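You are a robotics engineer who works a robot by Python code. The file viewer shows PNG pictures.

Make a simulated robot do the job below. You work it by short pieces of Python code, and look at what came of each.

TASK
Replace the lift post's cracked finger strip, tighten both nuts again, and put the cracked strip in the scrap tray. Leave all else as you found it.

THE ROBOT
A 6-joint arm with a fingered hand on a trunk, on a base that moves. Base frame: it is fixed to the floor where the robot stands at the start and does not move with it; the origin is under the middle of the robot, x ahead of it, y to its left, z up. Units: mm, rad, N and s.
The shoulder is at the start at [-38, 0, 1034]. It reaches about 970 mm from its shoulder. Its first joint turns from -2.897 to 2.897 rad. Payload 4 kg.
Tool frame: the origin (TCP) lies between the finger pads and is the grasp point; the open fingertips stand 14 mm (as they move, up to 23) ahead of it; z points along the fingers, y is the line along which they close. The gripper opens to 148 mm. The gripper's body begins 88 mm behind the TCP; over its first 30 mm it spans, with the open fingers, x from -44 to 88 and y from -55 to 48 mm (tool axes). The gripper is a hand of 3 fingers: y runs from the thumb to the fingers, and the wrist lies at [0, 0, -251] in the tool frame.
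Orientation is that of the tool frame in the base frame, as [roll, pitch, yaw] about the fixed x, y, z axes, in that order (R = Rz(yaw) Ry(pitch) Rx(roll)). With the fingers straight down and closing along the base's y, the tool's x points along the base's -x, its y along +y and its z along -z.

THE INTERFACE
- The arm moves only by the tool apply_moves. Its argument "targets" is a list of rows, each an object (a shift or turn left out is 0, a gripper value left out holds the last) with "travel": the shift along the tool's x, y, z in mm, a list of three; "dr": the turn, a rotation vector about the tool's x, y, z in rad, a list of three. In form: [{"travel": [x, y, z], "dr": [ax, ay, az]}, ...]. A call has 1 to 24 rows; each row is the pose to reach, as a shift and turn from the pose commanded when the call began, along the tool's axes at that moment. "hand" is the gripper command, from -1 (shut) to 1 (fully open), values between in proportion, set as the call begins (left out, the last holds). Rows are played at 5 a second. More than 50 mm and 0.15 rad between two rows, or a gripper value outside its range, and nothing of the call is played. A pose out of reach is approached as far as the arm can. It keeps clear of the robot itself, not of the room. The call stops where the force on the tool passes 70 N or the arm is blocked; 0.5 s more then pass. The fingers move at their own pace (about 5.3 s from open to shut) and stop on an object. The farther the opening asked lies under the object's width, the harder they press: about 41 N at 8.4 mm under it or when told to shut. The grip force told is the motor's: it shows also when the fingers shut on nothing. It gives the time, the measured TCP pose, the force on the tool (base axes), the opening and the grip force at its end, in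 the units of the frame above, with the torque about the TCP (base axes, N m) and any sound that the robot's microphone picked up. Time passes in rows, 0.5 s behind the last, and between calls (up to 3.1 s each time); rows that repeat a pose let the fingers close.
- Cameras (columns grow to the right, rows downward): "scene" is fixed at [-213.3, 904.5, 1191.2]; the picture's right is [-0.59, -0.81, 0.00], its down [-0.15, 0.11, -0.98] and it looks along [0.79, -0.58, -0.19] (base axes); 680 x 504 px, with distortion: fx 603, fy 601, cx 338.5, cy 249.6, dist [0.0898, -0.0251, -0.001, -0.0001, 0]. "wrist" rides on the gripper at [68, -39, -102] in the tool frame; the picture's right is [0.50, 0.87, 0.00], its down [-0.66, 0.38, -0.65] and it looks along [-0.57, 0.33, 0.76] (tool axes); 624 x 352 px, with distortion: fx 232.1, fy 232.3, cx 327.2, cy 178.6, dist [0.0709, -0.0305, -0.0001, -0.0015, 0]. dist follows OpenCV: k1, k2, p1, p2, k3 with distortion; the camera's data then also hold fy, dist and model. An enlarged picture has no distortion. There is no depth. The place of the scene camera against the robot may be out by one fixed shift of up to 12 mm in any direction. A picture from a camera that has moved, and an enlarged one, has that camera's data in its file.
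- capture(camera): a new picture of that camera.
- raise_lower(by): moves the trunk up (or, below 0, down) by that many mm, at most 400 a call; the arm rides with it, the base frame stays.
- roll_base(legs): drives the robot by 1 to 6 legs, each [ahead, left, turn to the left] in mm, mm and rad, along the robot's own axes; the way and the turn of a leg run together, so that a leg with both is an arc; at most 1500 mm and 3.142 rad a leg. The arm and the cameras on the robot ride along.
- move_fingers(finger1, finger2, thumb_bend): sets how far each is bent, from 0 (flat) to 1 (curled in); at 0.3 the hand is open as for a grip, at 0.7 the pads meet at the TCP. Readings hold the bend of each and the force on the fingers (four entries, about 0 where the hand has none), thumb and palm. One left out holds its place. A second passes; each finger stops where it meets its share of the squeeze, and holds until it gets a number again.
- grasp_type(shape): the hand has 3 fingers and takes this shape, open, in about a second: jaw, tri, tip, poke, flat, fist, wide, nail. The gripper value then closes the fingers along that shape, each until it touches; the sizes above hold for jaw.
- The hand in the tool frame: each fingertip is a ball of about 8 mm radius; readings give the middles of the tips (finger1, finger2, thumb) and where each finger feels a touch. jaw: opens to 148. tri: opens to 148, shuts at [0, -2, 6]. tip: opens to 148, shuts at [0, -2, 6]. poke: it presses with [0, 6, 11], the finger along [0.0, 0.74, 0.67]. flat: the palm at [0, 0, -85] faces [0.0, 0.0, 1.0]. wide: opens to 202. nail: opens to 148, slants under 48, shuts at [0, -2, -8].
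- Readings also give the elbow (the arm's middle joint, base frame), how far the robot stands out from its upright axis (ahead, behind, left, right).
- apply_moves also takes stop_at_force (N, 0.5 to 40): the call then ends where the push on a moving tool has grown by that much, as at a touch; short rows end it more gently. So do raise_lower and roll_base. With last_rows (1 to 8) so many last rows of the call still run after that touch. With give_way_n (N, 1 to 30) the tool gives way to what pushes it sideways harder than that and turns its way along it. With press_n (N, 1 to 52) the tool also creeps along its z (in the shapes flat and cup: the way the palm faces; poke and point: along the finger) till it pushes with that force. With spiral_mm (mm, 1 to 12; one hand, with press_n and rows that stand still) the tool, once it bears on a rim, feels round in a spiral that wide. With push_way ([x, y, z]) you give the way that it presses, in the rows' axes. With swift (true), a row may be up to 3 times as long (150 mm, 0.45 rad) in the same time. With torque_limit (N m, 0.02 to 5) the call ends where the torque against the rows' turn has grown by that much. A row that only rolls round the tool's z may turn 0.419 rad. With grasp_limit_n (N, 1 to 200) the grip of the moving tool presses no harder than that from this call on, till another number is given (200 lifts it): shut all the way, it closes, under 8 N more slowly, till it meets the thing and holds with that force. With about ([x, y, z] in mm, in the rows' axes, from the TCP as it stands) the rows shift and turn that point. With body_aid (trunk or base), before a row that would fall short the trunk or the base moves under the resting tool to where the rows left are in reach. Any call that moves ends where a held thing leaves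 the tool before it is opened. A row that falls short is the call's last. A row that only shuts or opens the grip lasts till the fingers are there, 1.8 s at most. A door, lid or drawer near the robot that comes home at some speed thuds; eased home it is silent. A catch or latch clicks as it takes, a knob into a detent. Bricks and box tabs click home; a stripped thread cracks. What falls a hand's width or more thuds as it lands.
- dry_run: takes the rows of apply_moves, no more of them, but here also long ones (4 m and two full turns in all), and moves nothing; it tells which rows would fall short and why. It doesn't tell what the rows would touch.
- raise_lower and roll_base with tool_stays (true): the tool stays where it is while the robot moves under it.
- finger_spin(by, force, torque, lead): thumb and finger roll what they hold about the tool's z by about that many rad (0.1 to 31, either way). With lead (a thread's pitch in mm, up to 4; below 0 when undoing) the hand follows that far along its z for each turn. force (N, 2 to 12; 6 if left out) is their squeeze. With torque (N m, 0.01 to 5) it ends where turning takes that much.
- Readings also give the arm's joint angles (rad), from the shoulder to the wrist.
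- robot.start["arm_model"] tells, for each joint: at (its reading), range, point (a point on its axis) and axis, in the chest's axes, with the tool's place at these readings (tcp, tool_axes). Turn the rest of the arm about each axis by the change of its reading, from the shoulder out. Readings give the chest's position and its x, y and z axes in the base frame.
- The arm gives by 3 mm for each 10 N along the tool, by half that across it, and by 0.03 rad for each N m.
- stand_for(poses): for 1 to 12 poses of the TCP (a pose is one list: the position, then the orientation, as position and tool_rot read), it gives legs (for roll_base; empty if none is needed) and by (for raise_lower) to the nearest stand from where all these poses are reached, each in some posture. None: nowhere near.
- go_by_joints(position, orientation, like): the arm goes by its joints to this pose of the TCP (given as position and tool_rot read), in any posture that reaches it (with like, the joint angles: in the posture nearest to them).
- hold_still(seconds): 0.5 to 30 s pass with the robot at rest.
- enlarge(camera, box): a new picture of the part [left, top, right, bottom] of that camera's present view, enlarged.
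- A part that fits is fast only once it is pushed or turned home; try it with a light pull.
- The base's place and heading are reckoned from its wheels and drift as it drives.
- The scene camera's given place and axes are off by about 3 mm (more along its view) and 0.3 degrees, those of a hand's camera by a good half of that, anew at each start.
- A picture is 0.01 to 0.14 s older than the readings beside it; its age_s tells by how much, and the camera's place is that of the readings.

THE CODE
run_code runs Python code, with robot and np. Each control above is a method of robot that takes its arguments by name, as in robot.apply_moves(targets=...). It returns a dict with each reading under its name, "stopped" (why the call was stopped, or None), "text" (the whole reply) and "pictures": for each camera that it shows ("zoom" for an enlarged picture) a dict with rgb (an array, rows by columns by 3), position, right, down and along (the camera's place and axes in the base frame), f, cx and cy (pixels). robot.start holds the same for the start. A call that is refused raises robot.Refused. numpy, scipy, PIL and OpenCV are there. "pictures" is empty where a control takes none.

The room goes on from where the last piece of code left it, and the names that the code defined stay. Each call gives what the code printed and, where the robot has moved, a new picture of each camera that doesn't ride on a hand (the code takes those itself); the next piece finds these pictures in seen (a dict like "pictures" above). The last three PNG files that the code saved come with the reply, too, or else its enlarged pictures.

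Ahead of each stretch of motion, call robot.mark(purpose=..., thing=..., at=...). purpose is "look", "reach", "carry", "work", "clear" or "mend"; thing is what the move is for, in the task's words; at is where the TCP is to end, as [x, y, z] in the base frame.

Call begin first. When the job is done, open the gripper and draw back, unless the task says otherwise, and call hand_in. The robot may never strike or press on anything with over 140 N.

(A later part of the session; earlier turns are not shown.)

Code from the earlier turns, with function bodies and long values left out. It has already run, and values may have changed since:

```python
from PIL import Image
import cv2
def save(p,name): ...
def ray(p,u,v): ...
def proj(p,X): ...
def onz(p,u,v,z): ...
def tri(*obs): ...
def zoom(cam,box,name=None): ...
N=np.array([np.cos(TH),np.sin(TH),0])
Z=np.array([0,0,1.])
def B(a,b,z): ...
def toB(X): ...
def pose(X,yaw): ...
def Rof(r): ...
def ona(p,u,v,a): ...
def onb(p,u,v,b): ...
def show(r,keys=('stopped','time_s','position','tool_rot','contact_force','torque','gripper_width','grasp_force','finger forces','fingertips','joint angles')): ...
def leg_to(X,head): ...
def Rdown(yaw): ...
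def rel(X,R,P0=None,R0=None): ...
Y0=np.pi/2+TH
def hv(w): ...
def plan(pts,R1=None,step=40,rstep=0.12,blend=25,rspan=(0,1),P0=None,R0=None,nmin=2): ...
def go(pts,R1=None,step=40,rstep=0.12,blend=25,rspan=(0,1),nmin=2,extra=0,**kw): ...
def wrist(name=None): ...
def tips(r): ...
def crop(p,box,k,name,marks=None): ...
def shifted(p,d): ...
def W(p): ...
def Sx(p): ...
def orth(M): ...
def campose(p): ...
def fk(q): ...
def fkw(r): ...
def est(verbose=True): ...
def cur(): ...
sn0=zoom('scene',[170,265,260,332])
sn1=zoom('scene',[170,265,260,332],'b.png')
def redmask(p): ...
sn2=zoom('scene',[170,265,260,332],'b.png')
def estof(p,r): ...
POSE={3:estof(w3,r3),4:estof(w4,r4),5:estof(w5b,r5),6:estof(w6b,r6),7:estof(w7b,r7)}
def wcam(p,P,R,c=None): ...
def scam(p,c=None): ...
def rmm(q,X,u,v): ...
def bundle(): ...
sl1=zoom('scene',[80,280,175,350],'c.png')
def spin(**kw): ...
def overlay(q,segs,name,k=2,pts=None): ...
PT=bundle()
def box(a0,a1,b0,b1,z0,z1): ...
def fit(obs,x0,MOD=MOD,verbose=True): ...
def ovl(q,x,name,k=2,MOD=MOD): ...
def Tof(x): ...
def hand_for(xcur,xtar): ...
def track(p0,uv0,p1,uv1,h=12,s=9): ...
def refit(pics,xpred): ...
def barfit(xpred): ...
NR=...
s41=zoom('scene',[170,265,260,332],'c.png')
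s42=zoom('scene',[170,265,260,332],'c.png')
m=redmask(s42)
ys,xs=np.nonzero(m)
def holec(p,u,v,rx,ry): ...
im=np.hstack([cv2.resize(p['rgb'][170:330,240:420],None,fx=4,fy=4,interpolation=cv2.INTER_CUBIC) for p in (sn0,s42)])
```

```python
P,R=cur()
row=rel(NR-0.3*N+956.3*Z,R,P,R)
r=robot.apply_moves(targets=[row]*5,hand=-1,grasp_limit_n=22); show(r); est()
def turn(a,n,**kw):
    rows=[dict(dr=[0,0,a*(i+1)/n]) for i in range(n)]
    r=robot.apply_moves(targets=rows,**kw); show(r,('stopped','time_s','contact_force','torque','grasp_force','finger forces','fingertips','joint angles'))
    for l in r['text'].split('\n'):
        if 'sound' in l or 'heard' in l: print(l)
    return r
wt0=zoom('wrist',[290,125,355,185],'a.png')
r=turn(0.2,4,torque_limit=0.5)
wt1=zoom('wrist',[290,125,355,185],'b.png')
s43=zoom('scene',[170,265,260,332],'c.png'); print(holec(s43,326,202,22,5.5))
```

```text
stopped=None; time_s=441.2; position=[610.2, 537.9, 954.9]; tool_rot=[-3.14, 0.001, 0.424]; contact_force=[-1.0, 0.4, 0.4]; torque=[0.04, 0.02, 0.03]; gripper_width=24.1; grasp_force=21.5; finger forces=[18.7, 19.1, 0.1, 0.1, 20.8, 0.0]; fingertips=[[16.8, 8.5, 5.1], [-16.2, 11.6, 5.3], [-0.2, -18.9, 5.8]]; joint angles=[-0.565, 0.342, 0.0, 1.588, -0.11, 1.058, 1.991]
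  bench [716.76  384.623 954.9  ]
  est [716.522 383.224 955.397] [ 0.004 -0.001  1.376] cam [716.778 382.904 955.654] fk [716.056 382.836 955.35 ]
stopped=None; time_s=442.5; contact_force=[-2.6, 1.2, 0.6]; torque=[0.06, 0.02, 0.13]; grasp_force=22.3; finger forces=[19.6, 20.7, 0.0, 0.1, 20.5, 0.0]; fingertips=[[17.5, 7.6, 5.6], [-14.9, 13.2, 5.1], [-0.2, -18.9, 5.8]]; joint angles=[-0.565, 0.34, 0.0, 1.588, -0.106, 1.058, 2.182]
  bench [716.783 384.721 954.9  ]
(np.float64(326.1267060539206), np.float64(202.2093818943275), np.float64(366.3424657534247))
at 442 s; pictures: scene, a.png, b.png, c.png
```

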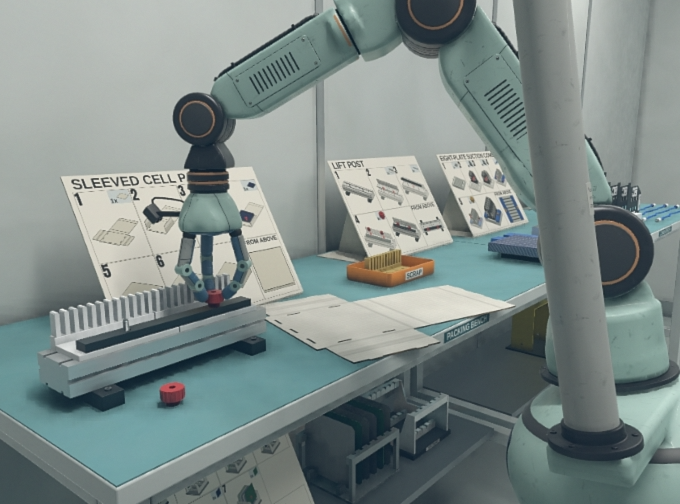

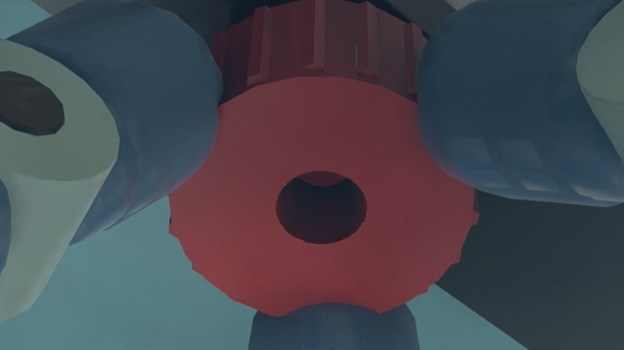

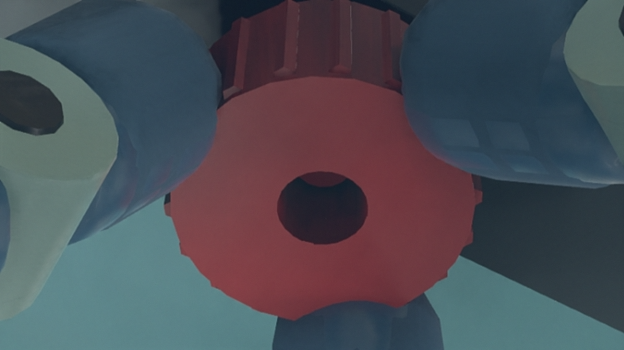

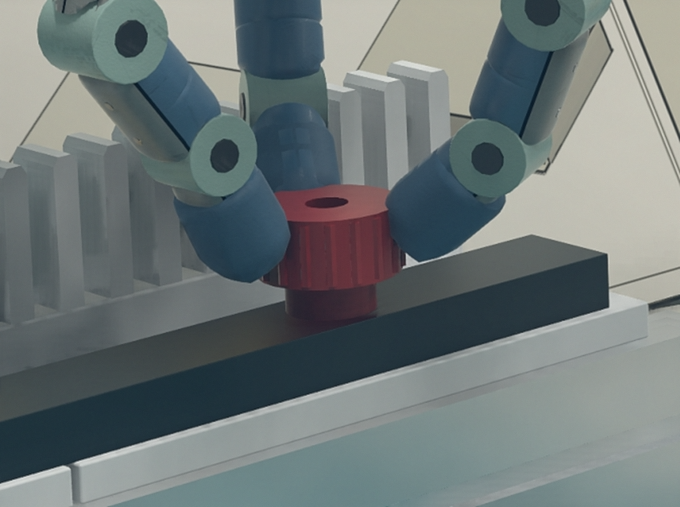

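```python
r=turn(0.3,6,torque_limit=0.4)
wt2=zoom('wrist',[290,125,355,185],'b.png')
s44=zoom('scene',[170,265,260,332]); print(holec(s44,326,202,22,5.5))
def strip_(ps,name,box=(170,330,240,420),k=3):
    Image.fromarray(np.hstack([cv2.resize(p['rgb'][box[0]:box[1],box[2]:box[3]],None,fx=k,fy=k,interpolation=cv2.INTER_CUBIC) for p in ps])).save(name)
strip_([s42,s43,s44],'a.png')
```

```text
stopped=None; time_s=444.2; contact_force=[2.6, -1.9, -0.2]; torque=[0.02, 0.01, 0.28]; grasp_force=22.4; finger forces=[20.2, 25.2, 0.1, 0.0, 19.7, 0.1]; fingertips=[[17.2, 7.0, 5.2], [-15.2, 13.3, 6.4], [-0.2, -18.9, 5.8]]; joint angles=[-0.565, 0.342, 0.0, 1.588, -0.11, 1.056, 2.484]
  bench [715.896 384.004 956.3  ]
(np.float64(326.54648223886767), np.float64(202.3448600707688), np.float64(368.8305084745763))
at 444 s; pictures: scene, b.png, a.png
```

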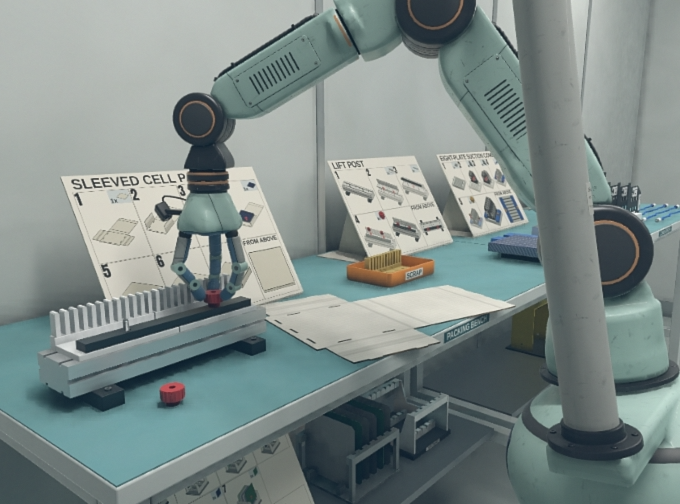

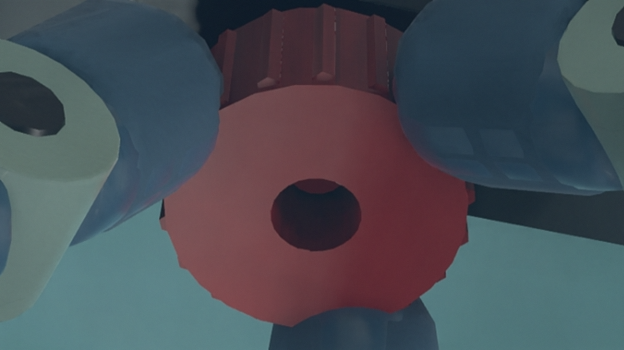

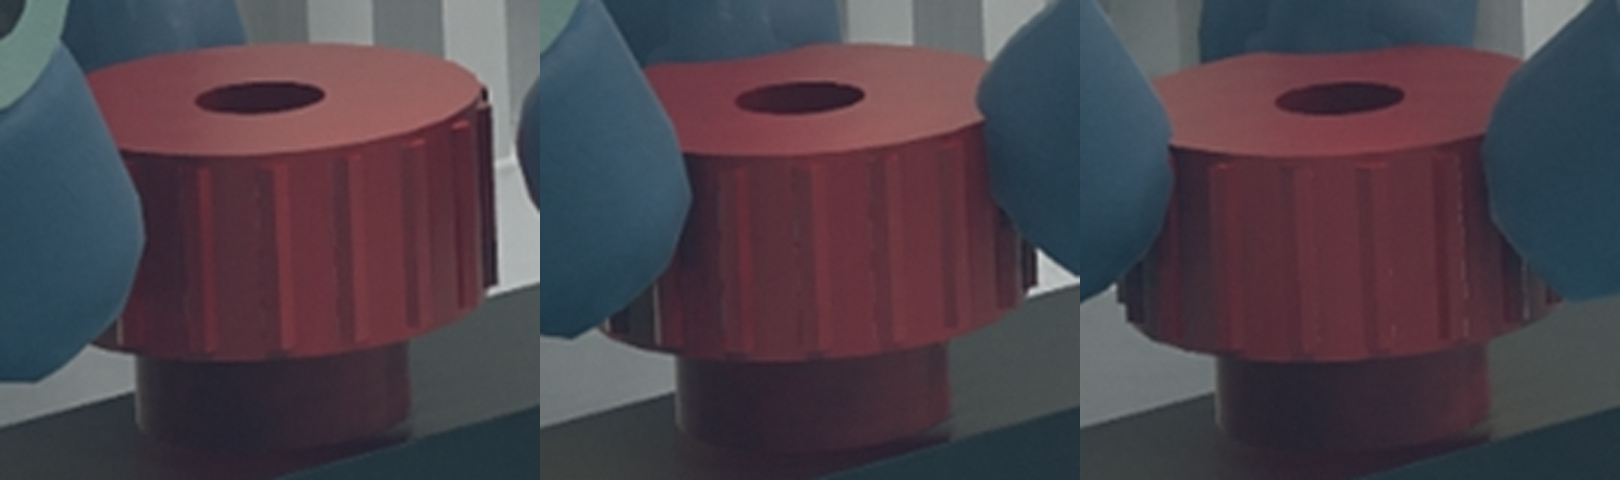

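```python
c=robot.capture(camera='wrist'); print(c['text'], list(c.keys()))
```

```text
taken ['stopped', 'text', 'taken', 'pictures']
at 444 s; pictures: none, as the robot has not moved
```

```python
r=turn(0.2,4,torque_limit=0.3)
wt3=zoom('wrist',[290,125,355,185],'b.png')
s45=zoom('scene',[170,265,260,332]); print(holec(s45,326,202,22,5.5))
strip_([s43,s44,s45],'a.png')
```

```text
stopped=None; time_s=445.5; contact_force=[9.1, 3.2, -0.6]; torque=[0.07, -0.02, 0.13]; grasp_force=22.2; finger forces=[16.3, 0.0, 0.0, 0.0, 24.1, 0.0]; fingertips=[[10.5, 16.1, 5.6], [-9.2, -11.9, -5.2], [-0.3, -16.1, 5.8]]; joint angles=[-0.564, 0.342, 0.0, 1.583, -0.11, 1.054, 2.679]
  bench [720.587 383.419 955.2  ]
(np.float64(319.4438513835878), np.float64(201.69453721374046), np.float64(540.9032258064516))
at 445 s; pictures: scene, b.png, a.png
```

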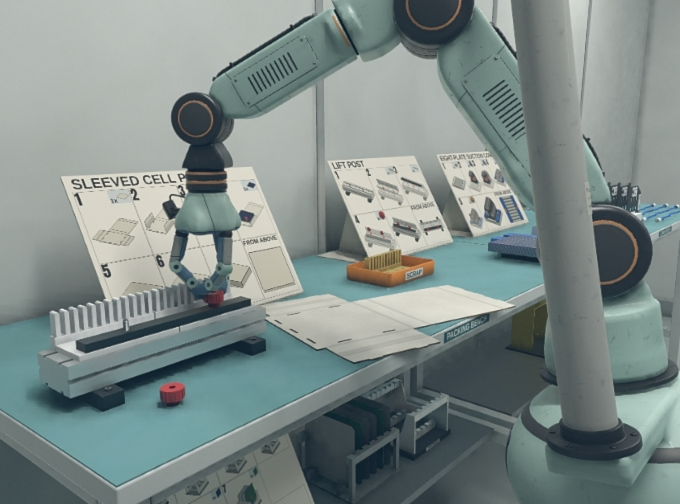

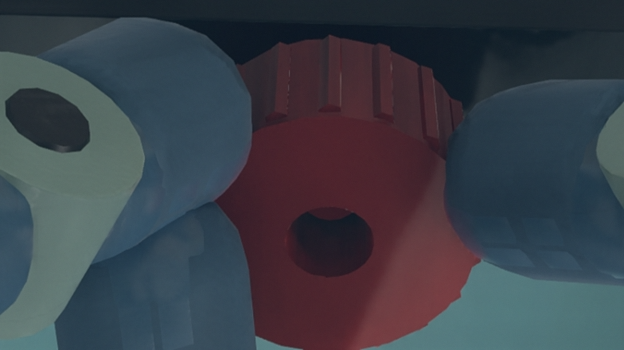

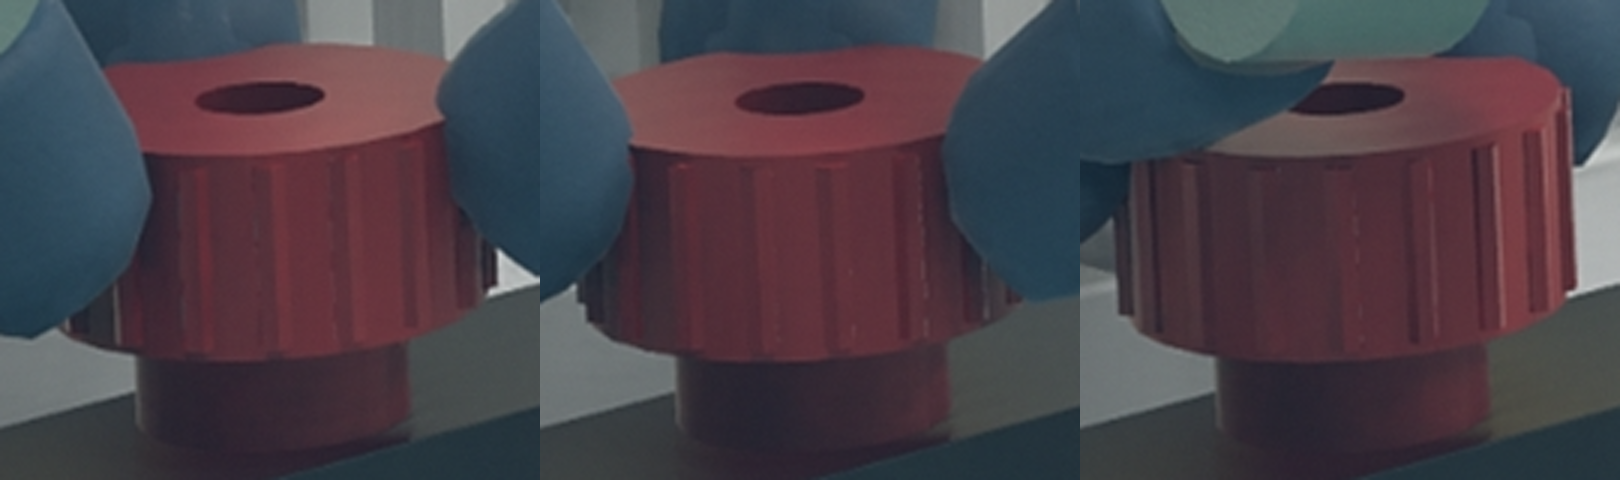

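```python
robot.mark(purpose='mend',thing='right nut',at=(NR+951.5*Z).tolist())
show(robot.apply_moves(targets=[{}],hand=hv(37))); P,R=est()
r=go([NR+963*Z,NR+963.2*Z],Rdown(Y0-1.7),step=3,rstep=.14,rspan=(.2,1))
rows=[dict(dr=[0,0,-a]) for a in (0.2,0.55,0.95,1.35,1.72,2.0,2.15)]
show(robot.apply_moves(targets=rows))
r=go([NR+951.5*Z],Rdown(Y0+0.45),step=4,stop_at_force=4); est()
wz=zoom('wrist',[260,100,390,215],'b.png')
s46=zoom('scene',[170,265,260,332],'c.png'); print(holec(s46,326,202,22,5.5))
```

```text
stopped=None; time_s=447.8; position=[616.4, 540.4, 962.7]; tool_rot=[-3.125, -0.002, -0.268]; contact_force=[4.8, 3.1, 14.5]; torque=[-0.06, 0.18, -0.03]; gripper_width=37.7; grasp_force=0.1; finger forces=[0.0, 14.6, 0.1, 0.0, 0.1, 0.0]; fingertips=[[23.2, 12.8, 5.6], [-17.4, 9.8, 2.8], [0.7, -27.4, 5.7]]; joint angles=[-0.562, 0.342, 0.0, 1.564, -0.103, 1.066, 2.676]
  bench [723.367 385.644 962.7  ]
  est [723.063 385.45  962.726] [0.01  0.017 2.07 ] cam [723.346 385.102 962.602] fk [722.524 385.786 962.899]
stopped=None; time_s=449.3; position=[603.3, 535.7, 956.1]; tool_rot=[3.131, 0.006, 0.097]; contact_force=[-0.1, -0.1, -0.5]; torque=[-0.02, 0.0, 0.0]; gripper_width=37.1; grasp_force=0.0; finger forces=[0.0, 0.0, 0.0, 0.1, 0.1, 0.0]; fingertips=[[22.3, 13.9, 6.2], [-23.7, 12.8, 6.1], [0.7, -27.4, 5.7]]; joint angles=[-0.574, 0.333, 0.0, 1.599, -0.119, 1.068, 2.332]
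  bench [709.54  384.054 956.1  ]
stopped=None; time_s=451.0; position=[603.1, 535.2, 957.2]; tool_rot=[-3.13, 0.006, 2.252]; contact_force=[-1.0, -0.2, 1.1]; torque=[0.05, 0.0, -0.04]; gripper_width=36.8; grasp_force=0.0; finger forces=[0.0, 0.1, 0.1, 0.0, 0.1, 0.0]; fingertips=[[22.8, 13.0, 6.8], [-23.7, 12.8, 6.1], [0.7, -27.4, 5.7]]; joint angles=[-0.576, 0.328, 0.0, 1.604, -0.119, 1.065, 0.178]
  bench [709.232 383.613 957.2  ]
stopped=None; time_s=451.9; position=[608.6, 537.5, 950.6]; tool_rot=[-3.136, 0.004, 2.247]; contact_force=[0.2, -0.6, -0.2]; torque=[-0.02, 0.03, 0.0]; gripper_width=36.8; grasp_force=0.1; finger forces=[0.0, 0.0, 0.0, 0.0, 0.0, 0.1]; fingertips=[[22.8, 13.0, 6.8], [-23.7, 12.8, 6.1], [0.7, -27.4, 5.7]]; joint angles=[-0.569, 0.347, 0.0, 1.592, -0.117, 1.054, 0.178]
  bench [715.111 384.599 950.6  ]
  est [715.16  383.423 951.116] [ 0.004 -0.005 -0.445] cam [715.396 382.964 950.942] fk [714.884 383.34  951.635]
(np.float64(326.44685390643184), np.float64(201.4699356040034), np.float64(368.25714285714287))
at 452 s; pictures: scene, b.png, c.png
```

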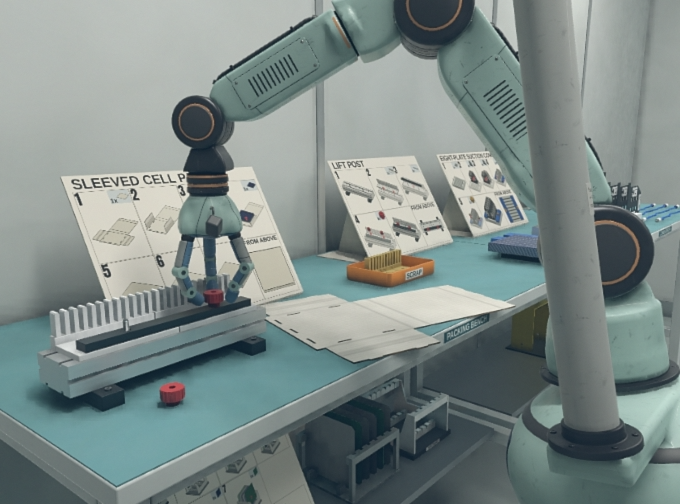

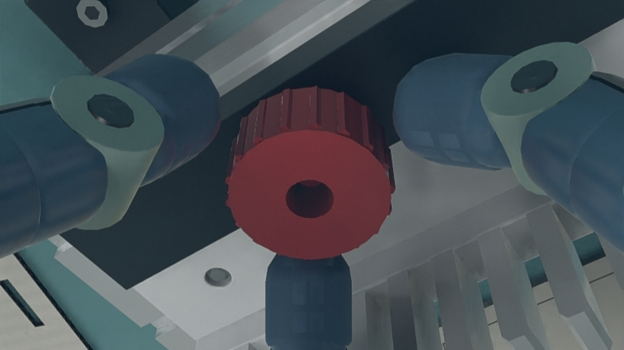

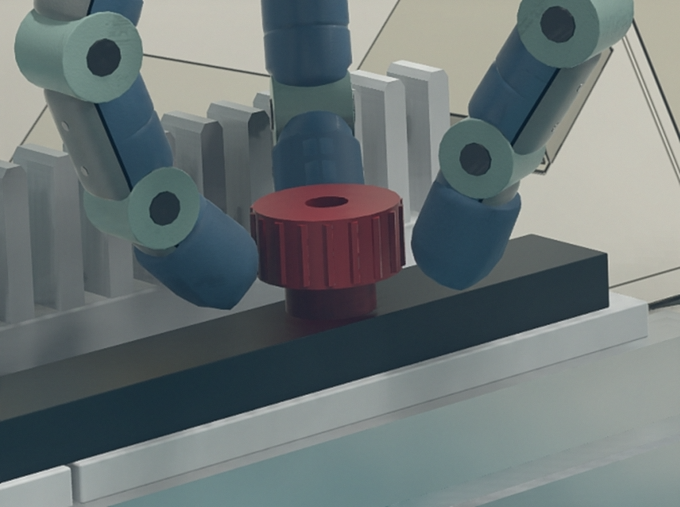

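```python
robot.mark(purpose='work',thing='right nut',at=(NR+951.5*Z).tolist())
r=robot.apply_moves(targets=[{}],hand=-1,grasp_limit_n=34); show(r)
r=turn(0.9,12,torque_limit=0.42); est()
wt3=zoom('wrist',[260,100,390,215],'b.png')
s47=zoom('scene',[170,265,260,332],'c.png'); print(holec(s47,326,202,22,5.5))
strip_([s45,s46,s47],'a.png')
```

```text
stopped=None; time_s=453.2; position=[608.6, 537.6, 950.5]; tool_rot=[-3.136, 0.004, 2.247]; contact_force=[-1.5, -1.8, -0.1]; torque=[0.01, -0.03, 0.0]; gripper_width=25.1; grasp_force=34.5; finger forces=[29.5, 29.5, 0.0, 0.0, 32.0, 0.0]; fingertips=[[17.8, 8.9, 5.4], [-17.5, 10.0, 4.5], [0.3, -17.5, 4.8]]; joint angles=[-0.569, 0.347, 0.0, 1.593, -0.119, 1.051, 0.178]
  bench [715.134 384.696 950.5  ]
stopped=stopped in row 6: the torque grew by the amount asked; the commanded pose is now the measured one; time_s=455.2; contact_force=[-0.5, -1.7, 0.1]; torque=[0.1, 0.06, 0.42]; grasp_force=34.0; finger forces=[37.3, 32.0, 0.0, 0.0, 38.0, 0.0]; fingertips=[[20.7, 5.7, 4.8], [-13.1, 12.3, 3.5], [0.3, -17.5, 4.8]]; joint angles=[-0.562, 0.351, 0.0, 1.59, -0.108, 1.058, 0.503]
  bench [715.503 382.761 949.5  ]
  est [715.317 381.739 950.38 ] [ 0.012 -0.002 -0.108] cam [715.418 381.5   951.207] fk [715.081 381.463 949.819]
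(np.float64(326.8036209968099), np.float64(202.56821477399845), np.float64(365.7121212121212))
at 455 s; pictures: scene, b.png, c.png, a.png
```

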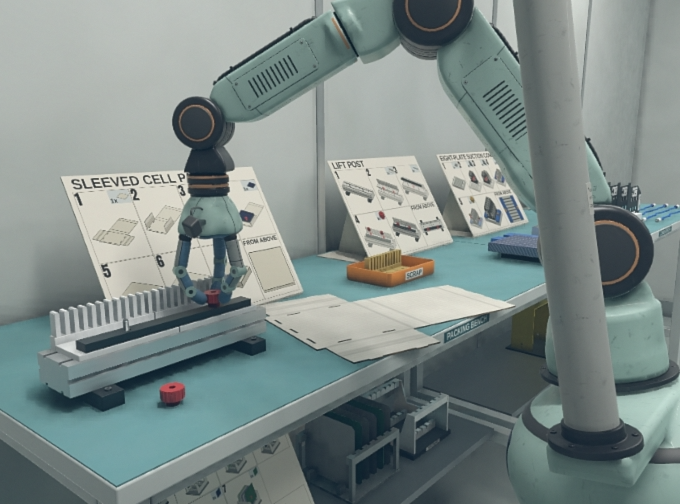

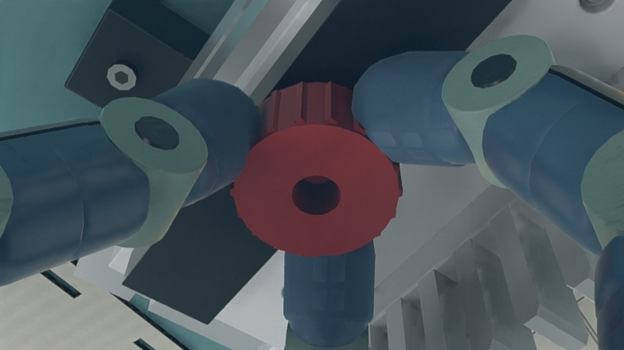

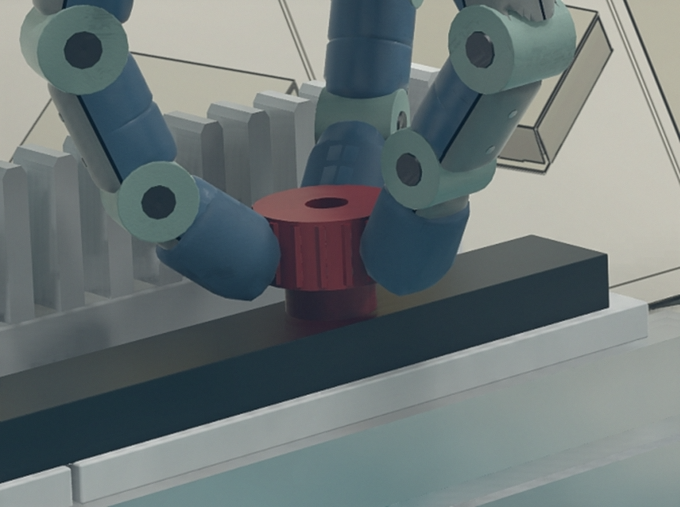

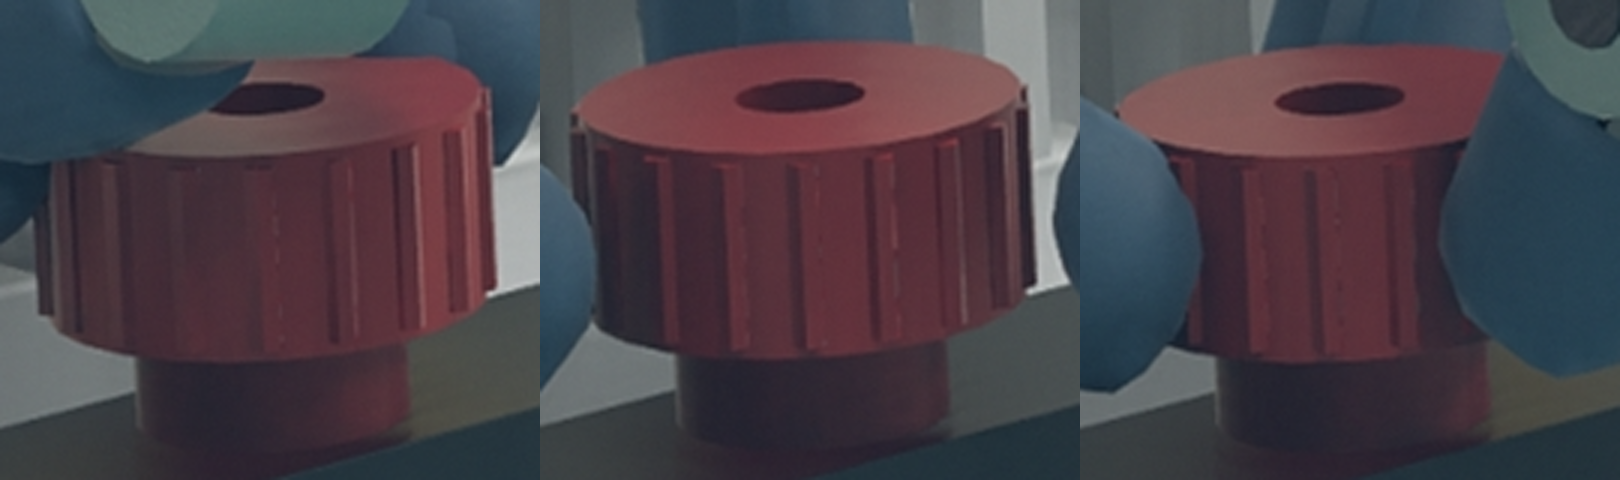

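```python
for p in [sn0,s42,s44,s46,s47]:
    print([np.round(track(s47,uv,p,uv,14,4)[0]-uv,2) for uv in [(607,256),(531,236),(640,340),(400,420)]])
P,R=cur()
robot.mark(purpose='clear',thing='right nut',at=(P+40*Z).tolist())
show(robot.apply_moves(targets=[{}],hand=hv(42)))
PL=PT['parkL']*[1,1,0]
robot.mark(purpose='reach',thing='left nut',at=(PL+876*Z).tolist())
P,R=est()
r=go([P*[1,1,0]+992*Z,PL+980*Z,PL+900*Z],Rdown(Y0+1.65),step=25,rstep=.145,blend=25,rspan=(.13,.97)); POSE[48]=est()
w48b=zoom('wrist',[260,80,390,195],'a.png')
s48=zoom('scene',[170,265,260,332],'c.png'); print(holec(s48,326,202,22,5.5))
```

```text
[array([-1.44, -0.56]), array([-1.19, -0.56]), array([ 1.44, -0.31]), array([-4.31,  0.81])]
[array([-0.06, -0.44]), array([ 0.31, -0.44]), array([-0.31,  0.06]), array([ 4.31, -1.44])]
[array([-0.06, -0.19]), array([-0.06, -0.06]), array([-0.19,  0.06]), array([ 4.31, -1.31])]
[array([-0.06, -0.69]), array([-0.31, -0.69]), array([-0.44, -0.06]), array([ 4.31, -1.56])]
[array([-0.06, -0.06]), array([-0.06,  0.06]), array([ 0.06, -0.06]), array([-0.06,  0.06])]
stopped=None; time_s=456.2; position=[609.5, 535.8, 949.6]; tool_rot=[-3.128, 0.001, 1.897]; contact_force=[0.5, 0.4, 0.9]; torque=[-0.03, 0.03, -0.04]; gripper_width=43.4; grasp_force=0.0; finger forces=[0.1, 0.1, 0.1, 0.0, 0.1, 0.1]; fingertips=[[25.9, 13.7, 5.8], [-24.0, 15.0, 6.0], [0.4, -28.9, 5.6]]; joint angles=[-0.564, 0.351, 0.0, 1.588, -0.11, 1.059, 0.517]
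  bench [715.6   382.738 949.6  ]
  est [715.685 382.362 949.662] [ 0.011 -0.003 -0.097] cam [716.026 382.28  949.002] fk [715.296 382.254 950.545]
stopped=None; time_s=459.8; position=[489.1, 654.3, 900.8]; tool_rot=[-3.139, -0.001, -2.831]; contact_force=[-0.8, -0.8, -0.2]; torque=[-0.03, -0.01, 0.02]; gripper_width=43.5; grasp_force=0.1; finger forces=[0.1, 0.0, 0.0, 0.0, 0.0, 0.0]; fingertips=[[25.9, 13.7, 5.8], [-24.8, 15.3, 6.4], [0.4, -28.9, 5.6]]; joint angles=[-0.874, 0.492, 0.0, 1.567, -0.171, 0.972, -0.684]
  bench [625.386 525.566 900.8  ]
  est [625.068 525.232 900.112] [ 0.002  0.001 -1.651] cam [624.607 526.038 899.524] fk [625.479 524.005 900.474]
(np.float64(326.3580897860801), np.float64(201.55794918148032), np.float64(368.7777777777778))
at 460 s; pictures: scene, a.png, c.png
```

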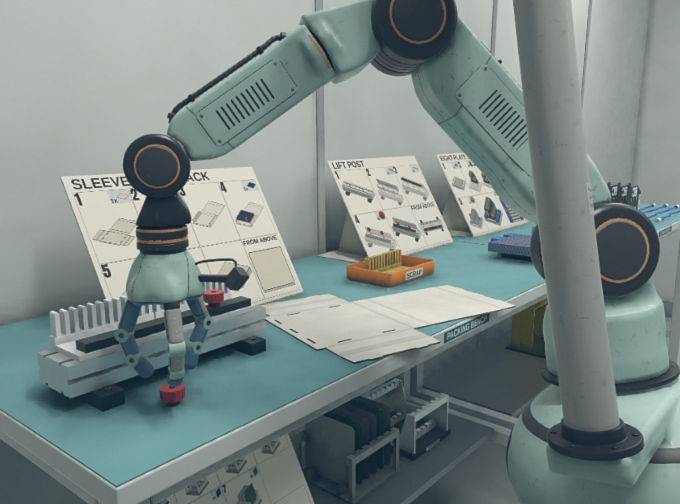

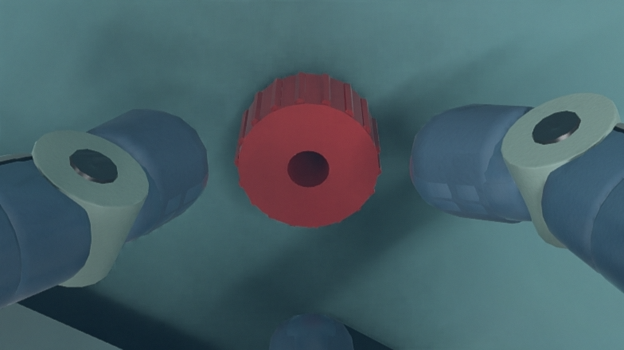

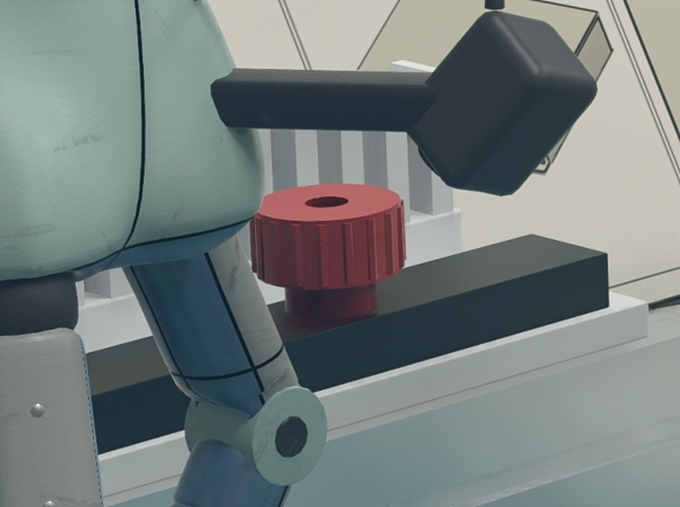

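```python
X=onz(wcam(w48b,*POSE[48]),308,169,873.8); print(toB(X))
PL=(X*[1,1,0]+PL)/2
r=go([PL+876*Z],Rdown(Y0+1.65),step=10,stop_at_force=5); est()
r=robot.apply_moves(targets=[{}],hand=-1,grasp_limit_n=10); show(r); print(r.get('touch')); Pg,_=est()
w49b=zoom('wrist',[260,100,390,215],'a.png')
if 23<r['gripper_width']<32 and min(r['finger forces'][i] for i in (0,1,4))>2:
    NL=B(716.7,527.8,0); hN=Pg[2]-851.6
    robot.mark(purpose='carry',thing='left nut',at=(NL+(936.5+hN)*Z).tolist())
    r=go([Pg*[1,1,0]+992*Z,NL+992*Z,NL+(950+hN)*Z],Rdown(Y0+np.pi+0.25),step=25,rstep=.145,blend=30,rspan=(.06,.92)); POSE[50]=est()
    w50b=zoom('wrist',[260,100,390,215],'b.png')
    s50=zoom('scene',[80,275,175,345],'c.png')
```

```text
[624.384 524.378 873.8  ]
stopped=None; time_s=461.2; position=[489.4, 652.8, 877.3]; tool_rot=[-3.141, -0.002, -2.833]; contact_force=[0.5, 0.6, -0.5]; torque=[-0.01, 0.02, 0.01]; gripper_width=43.5; grasp_force=0.1; finger forces=[0.0, 0.0, 0.0, 0.1, 0.1, 0.0]; fingertips=[[25.9, 13.7, 5.8], [-24.8, 15.3, 6.4], [0.4, -28.9, 5.6]]; joint angles=[-0.867, 0.518, 0.0, 1.595, -0.178, 0.916, -0.679]
  bench [625.336 524.037 877.3  ]
  est [624.509 522.613 876.885] [ 0.001  0.    -1.65 ] cam [623.82  522.211 876.27 ] fk [624.924 522.316 877.44 ]
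stopped=None; time_s=462.9; position=[489.5, 653.0, 877.2]; tool_rot=[-3.141, -0.002, -2.833]; contact_force=[0.4, -1.1, 0.2]; torque=[-0.03, 0.04, -0.02]; gripper_width=26.6; grasp_force=8.3; finger forces=[6.1, 6.1, 0.0, 0.1, 5.6, 0.0]; fingertips=[[18.7, 10.4, 4.6], [-17.6, 10.7, 6.1], [0.5, -20.0, 5.4]]; joint angles=[-0.867, 0.52, 0.0, 1.595, -0.178, 0.916, -0.679]
  bench [625.479 524.209 877.2  ]
[[13.6, 6.7, 5.5], [-12.5, 7.0, 5.9], [0.1, -14.8, 5.0]]
  est [624.483 522.636 876.397] [ 0.002  0.    -1.65 ] cam [623.945 522.289 876.075] fk [624.607 522.184 876.352]
stopped=None; time_s=466.9; position=[577.5, 678.3, 975.5]; tool_rot=[3.14, 0.002, -1.101]; contact_force=[-0.1, 1.3, 0.6]; torque=[-0.03, 0.03, -0.01]; gripper_width=26.6; grasp_force=9.8; finger forces=[8.1, 8.7, 0.0, 0.0, 8.3, 0.0]; fingertips=[[18.7, 10.4, 4.6], [-17.0, 11.1, 5.3], [0.5, -20.0, 5.4]]; joint angles=[-0.778, 0.59, 0.0, 1.136, -0.134, 1.285, -2.571]
  bench [716.929 528.781 975.5  ]
  est [717.24  528.494 975.617] [ 0.002 -0.001  2.901] cam [717.467 528.79  975.771] fk [717.126 527.948 975.487]
at 467 s; pictures: scene, a.png, b.png, c.png
```

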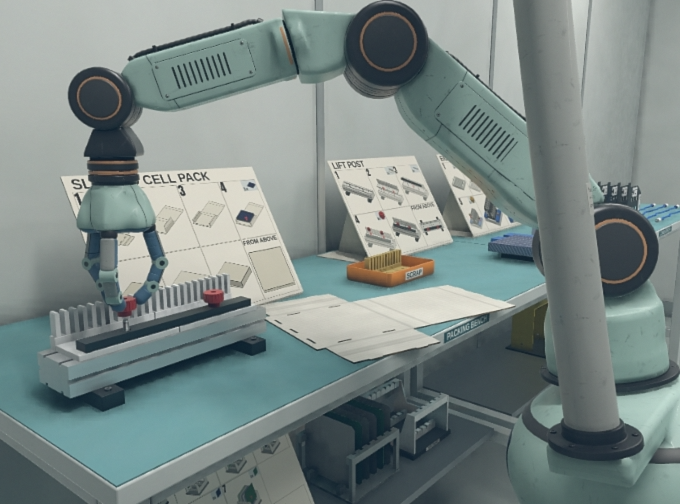

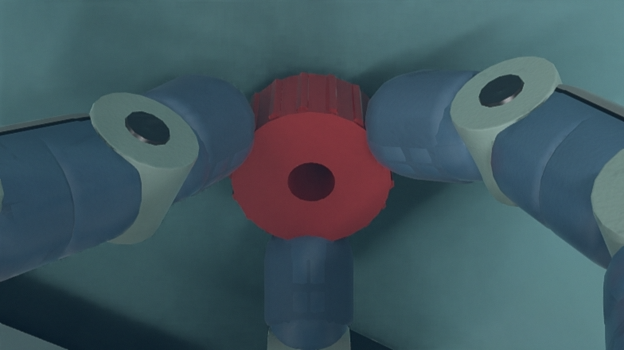

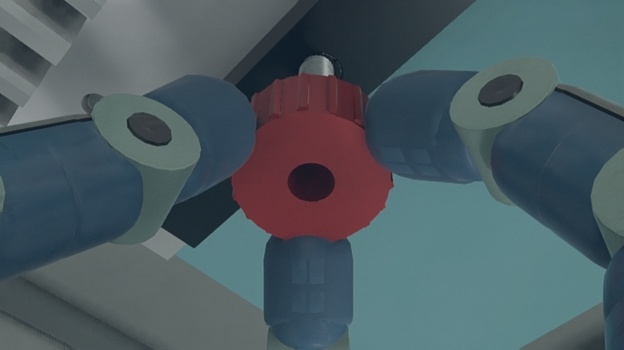

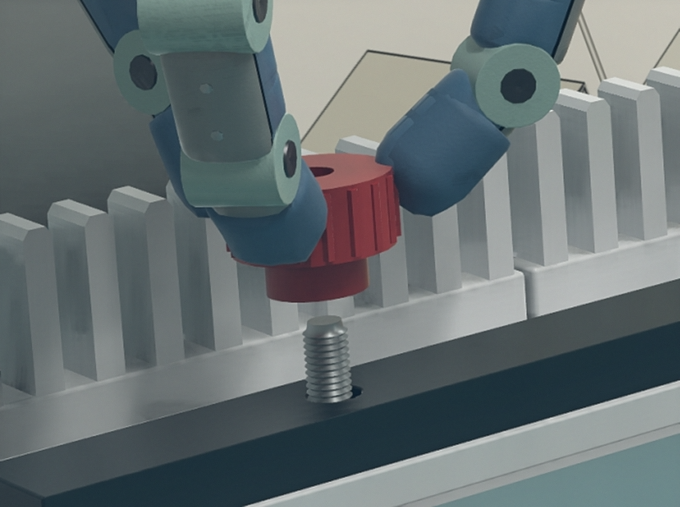

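```python
q=wcam(w50b,*POSE[50]); X,e=tri((scam(s50),309,171.5),(q,311,182)); print(toB(X),e,toB(q['right']))
Xs=onz(q,317.5,70,932); lat=(Xs-X)@q['right']; print('lateral by wrist',lat)
d=(NL-X)*[1,1,0]; print(toB(d), d@q['right'], d@B(.49,.87,0))
P,R=cur()
if np.linalg.norm(d)<2.2:
    r=go([P+.9*d-2*Z,P+.9*d-20*Z],step=2,blend=1,stop_at_force=3); est()
    w51b=zoom('wrist',[260,100,390,215],'b.png')
    s51=zoom('scene',[80,280,175,350],'c.png')
```

```text
[717.364 528.058 974.205] [0.28, 0.28] [-0.722 -0.692 -0.   ]
lateral by wrist 1.4098493385920179
[-0.664 -0.258 -0.   ] 0.6576718736931739 -0.549468733395871
stopped=stopped in row 10: the force on the tool changed by as much as was asked; the commanded pose now lies on the row's line, as far along as the tool got; time_s=469.5; position=[578.0, 677.6, 960.4]; tool_rot=[3.141, 0.002, -1.101]; contact_force=[1.0, 0.7, -0.9]; torque=[-0.02, -0.01, 0.0]; gripper_width=27.3; grasp_force=10.0; finger forces=[8.2, 8.5, 0.0, 0.0, 9.2, 0.0]; fingertips=[[18.7, 10.4, 4.6], [-16.6, 8.9, 6.1], [0.5, -20.0, 5.4]]; joint angles=[-0.777, 0.595, 0.0, 1.169, -0.136, 1.244, -2.569]
  bench [717.257 527.985 960.4  ]
  est [716.218 528.216 960.374] [0.003 0.001 2.9  ] cam [715.973 528.144 959.723] fk [715.939 528.439 961.196]
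at 469 s; pictures: scene, b.png, c.png
```

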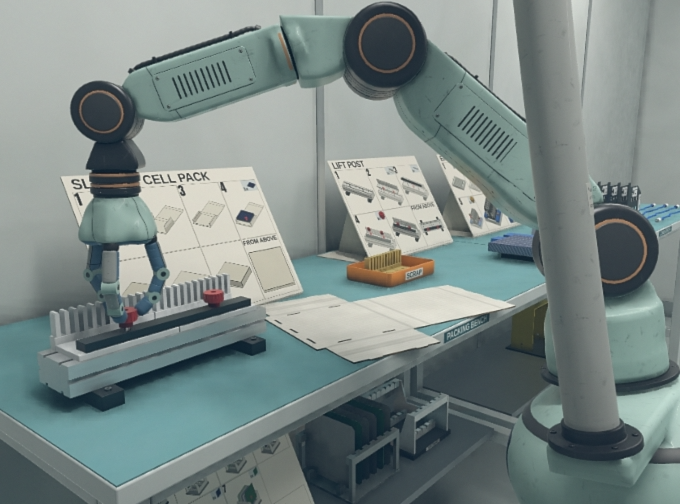

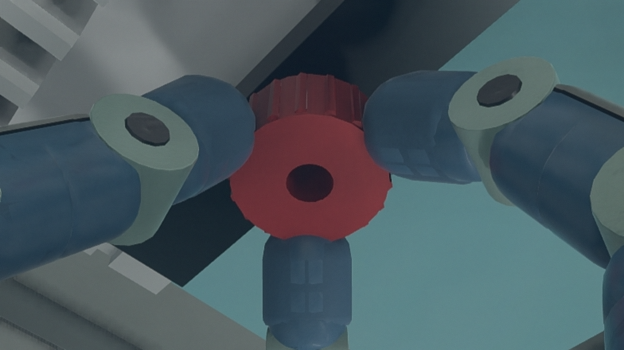

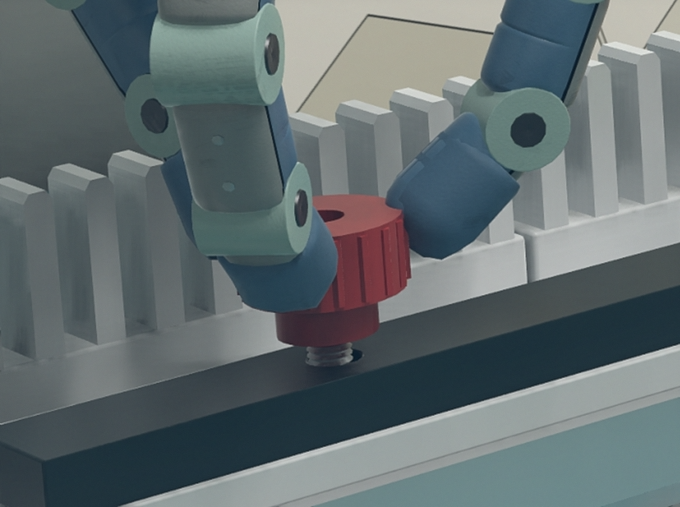

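```python
robot.mark(purpose='work',thing='left nut',at=(NL+956*Z).tolist())
r=spin(by=12.566,force=6,torque=0.15,lead=1.1)
wz=zoom('wrist',[260,100,390,215],'b.png')
s52=zoom('scene',[80,280,175,350],'c.png'); print(holec(s52,320,230,25,7),holec(sl1,320,231,25,7))
```

```text
time_s: 502.9 | position: [577.6, 678.1, 957.2] | tool_rot: [3.136, 0.005, 2.044] | contact_force: [0.5, 0.2, -0.1] | mean force: [-0.39, 0.1, 0.15] | torque: [-0.01, -0.02, -0.01] | gripper_width: 36.1 | grasp_force: 0.1 | finger forces: [0.0, 0.0, 0.0, 0.0, 0.0, 0.0] | fingertips: [[22.3, 13.4, 5.7], [-23.3, 12.2, 6.5], [0.4, -27.3, 5.9]] | joint angles: [-0.78, 0.593, 0.0, 1.18, -0.147, 1.236, 0.579] | fingers rolled: 12.566 | strokes: 5
  est [716.012 527.4   957.574] [-0.008 -0.005 -0.244] cam [716.093 526.938 956.665] fk [715.355 527.328 958.957]
(np.float64(320.88249585209763), np.float64(228.9263451054752), np.float64(496.3529411764706)) (np.float64(320.30061952142324), np.float64(231.13838144612762), np.float64(484.24475524475525))
at 503 s; pictures: scene, b.png, c.png
```

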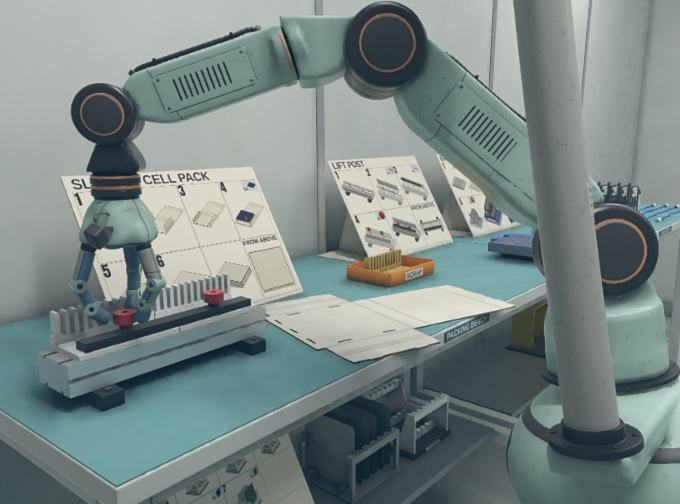

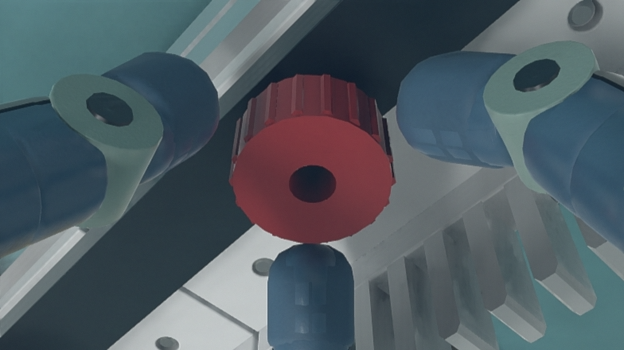

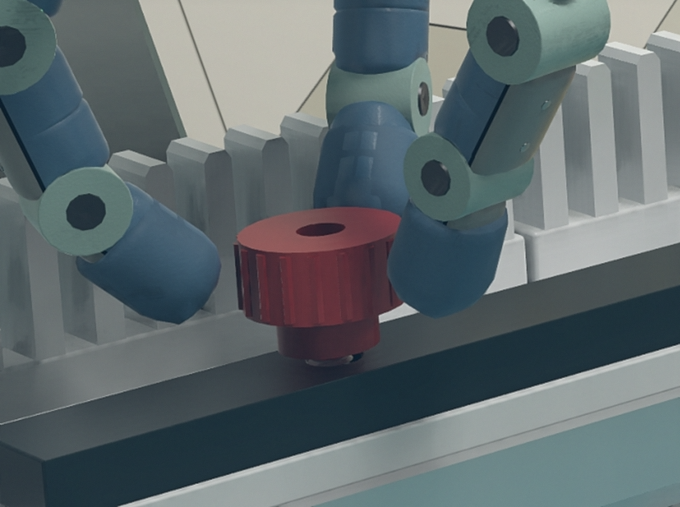

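```python
r=spin(by=17,force=6,torque=0.15,lead=0.5)
wz=zoom('wrist',[260,100,390,215],'b.png')
s53=zoom('scene',[80,280,175,350],'c.png'); print(holec(s53,321,243,25,7))
```

```text
time_s: 551.3 | position: [577.2, 678.3, 954.7] | tool_rot: [3.141, -0.001, 0.469] | contact_force: [-1.2, -0.1, 0.7] | mean force: [0.15, 0.44, 0.02] | torque: [0.01, -0.02, -0.02] | gripper_width: 31.1 | grasp_force: 0.0 | finger forces: [1.1, 0.0, 0.0, 0.1, 0.1, 0.1] | fingertips: [[21.3, 9.3, 5.2], [-18.6, 12.9, 4.4], [-0.2, -22.9, 5.8]] | touch: [[43.5, 18.9, -6.2], -, -] | joint angles: [-0.777, 0.6, 0.0, 1.178, -0.14, 1.23, 2.149] | fingers rolled: 14.172 | strokes: 7 | stopped: the twist at the wrist rose to the torque asked for
  est [715.689 529.005 955.238] [-0.002  0.001  1.331] cam [714.924 529.398 955.575] fk [716.129 528.59  955.112]
(np.float64(321.2849150216404), np.float64(243.3687849678032), np.float64(498.5789473684211))
at 551 s; pictures: scene, b.png, c.png
```

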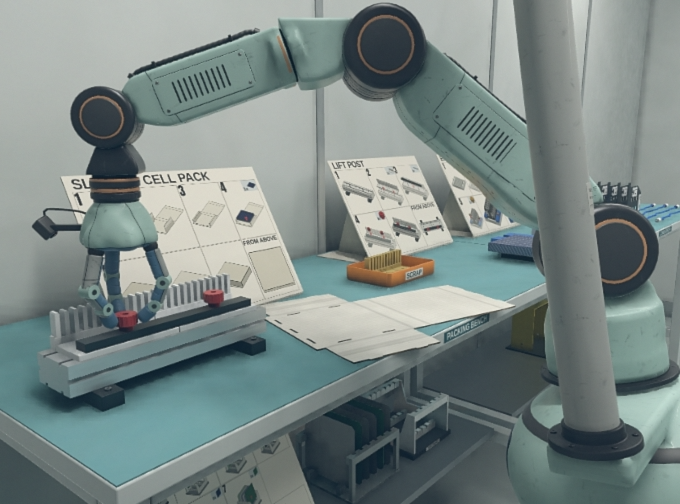

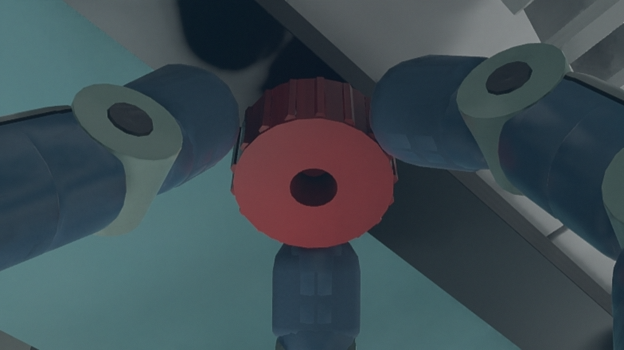

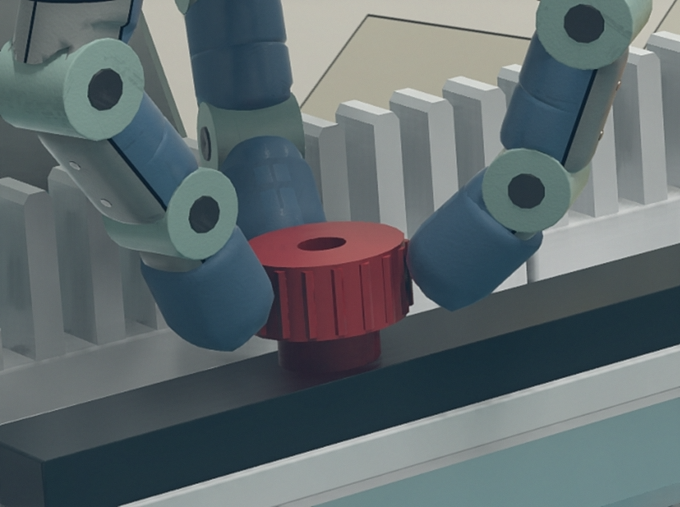

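```python
robot.mark(purpose='work',thing='left nut',at=(NL+951.7*Z).tolist())
r=go([B(715.9,527.9,951.8)],Rdown(Y0-1.57),step=1.5,rstep=.1,rspan=(0,.7),stop_at_force=6); est()
r=robot.apply_moves(targets=[{}],hand=-1,grasp_limit_n=34); show(r); print(r.get('touch'))
a=2.97-r['joint angles'][6]
r=turn(a,9,torque_limit=0.42); est(); print(r.get('touch'))
wt4=zoom('wrist',[260,100,390,215],'b.png')
s54=zoom('scene',[80,280,175,350],'c.png'); print(holec(s54,321,243,25,7))
strip_([s53,s54],'a.png',box=(205,385,220,430))
```

```text
stopped=None; time_s=552.5; position=[576.2, 678.5, 950.6]; tool_rot=[-3.141, -0.003, 0.227]; contact_force=[0.1, -0.5, 0.5]; torque=[-0.02, -0.01, -0.01]; gripper_width=33.2; grasp_force=0.1; finger forces=[0.1, 0.0, 0.0, 0.0, 0.0, 0.0]; fingertips=[[20.9, 11.5, 5.1], [-20.1, 12.0, 5.9], [0.3, -24.3, 6.1]]; joint angles=[-0.777, 0.602, 0.0, 1.185, -0.14, 1.223, 2.391]
  bench [715.709 529.272 950.6  ]
  est [715.608 528.929 951.11 ] [-0.002  0.002  1.573] cam [715.855 529.116 951.003] fk [715.234 528.493 951.54 ]
stopped=None; time_s=554.2; position=[576.3, 678.4, 950.9]; tool_rot=[-3.141, -0.001, 0.229]; contact_force=[0.4, 3.5, -2.6]; torque=[0.01, -0.01, -0.07]; gripper_width=26.6; grasp_force=33.8; finger forces=[28.3, 29.0, 0.0, 0.1, 31.7, 0.1]; fingertips=[[16.5, 10.0, 4.6], [-16.8, 9.8, 4.9], [0.2, -17.7, 5.0]]; joint angles=[-0.775, 0.602, 0.0, 1.187, -0.14, 1.22, 2.391]
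  bench [715.784 529.152 950.9  ]
[[13.3, 8.1, 4.7], [-13.0, 8.7, 5.1], [-0.2, -13.9, 4.8]]
stopped=None; time_s=557.7; contact_force=[-2.8, 3.8, -1.4]; torque=[-0.02, -0.03, 0.42]; grasp_force=34.0; finger forces=[30.7, 33.1, 0.1, 0.0, 35.3, 0.0]; fingertips=[[18.6, 7.9, 4.8], [-15.0, 9.8, 4.4], [0.2, -17.7, 5.0]]; joint angles=[-0.773, 0.599, 0.0, 1.192, -0.134, 1.215, 2.948]
  bench [715.423 528.928 950.9  ]
  est [715.409 528.48  950.439] [0.005 0.004 2.134] cam [715.21  528.913 950.007] fk [715.656 527.667 950.731]
[[13.7, 5.8, 5.6], [-12.4, 7.4, 4.2], [0.1, -13.7, 4.0]]
(np.float64(321.2232867763711), np.float64(243.85267676610573), np.float64(487.07575757575756))
at 558 s; pictures: scene, b.png, c.png, a.png
```

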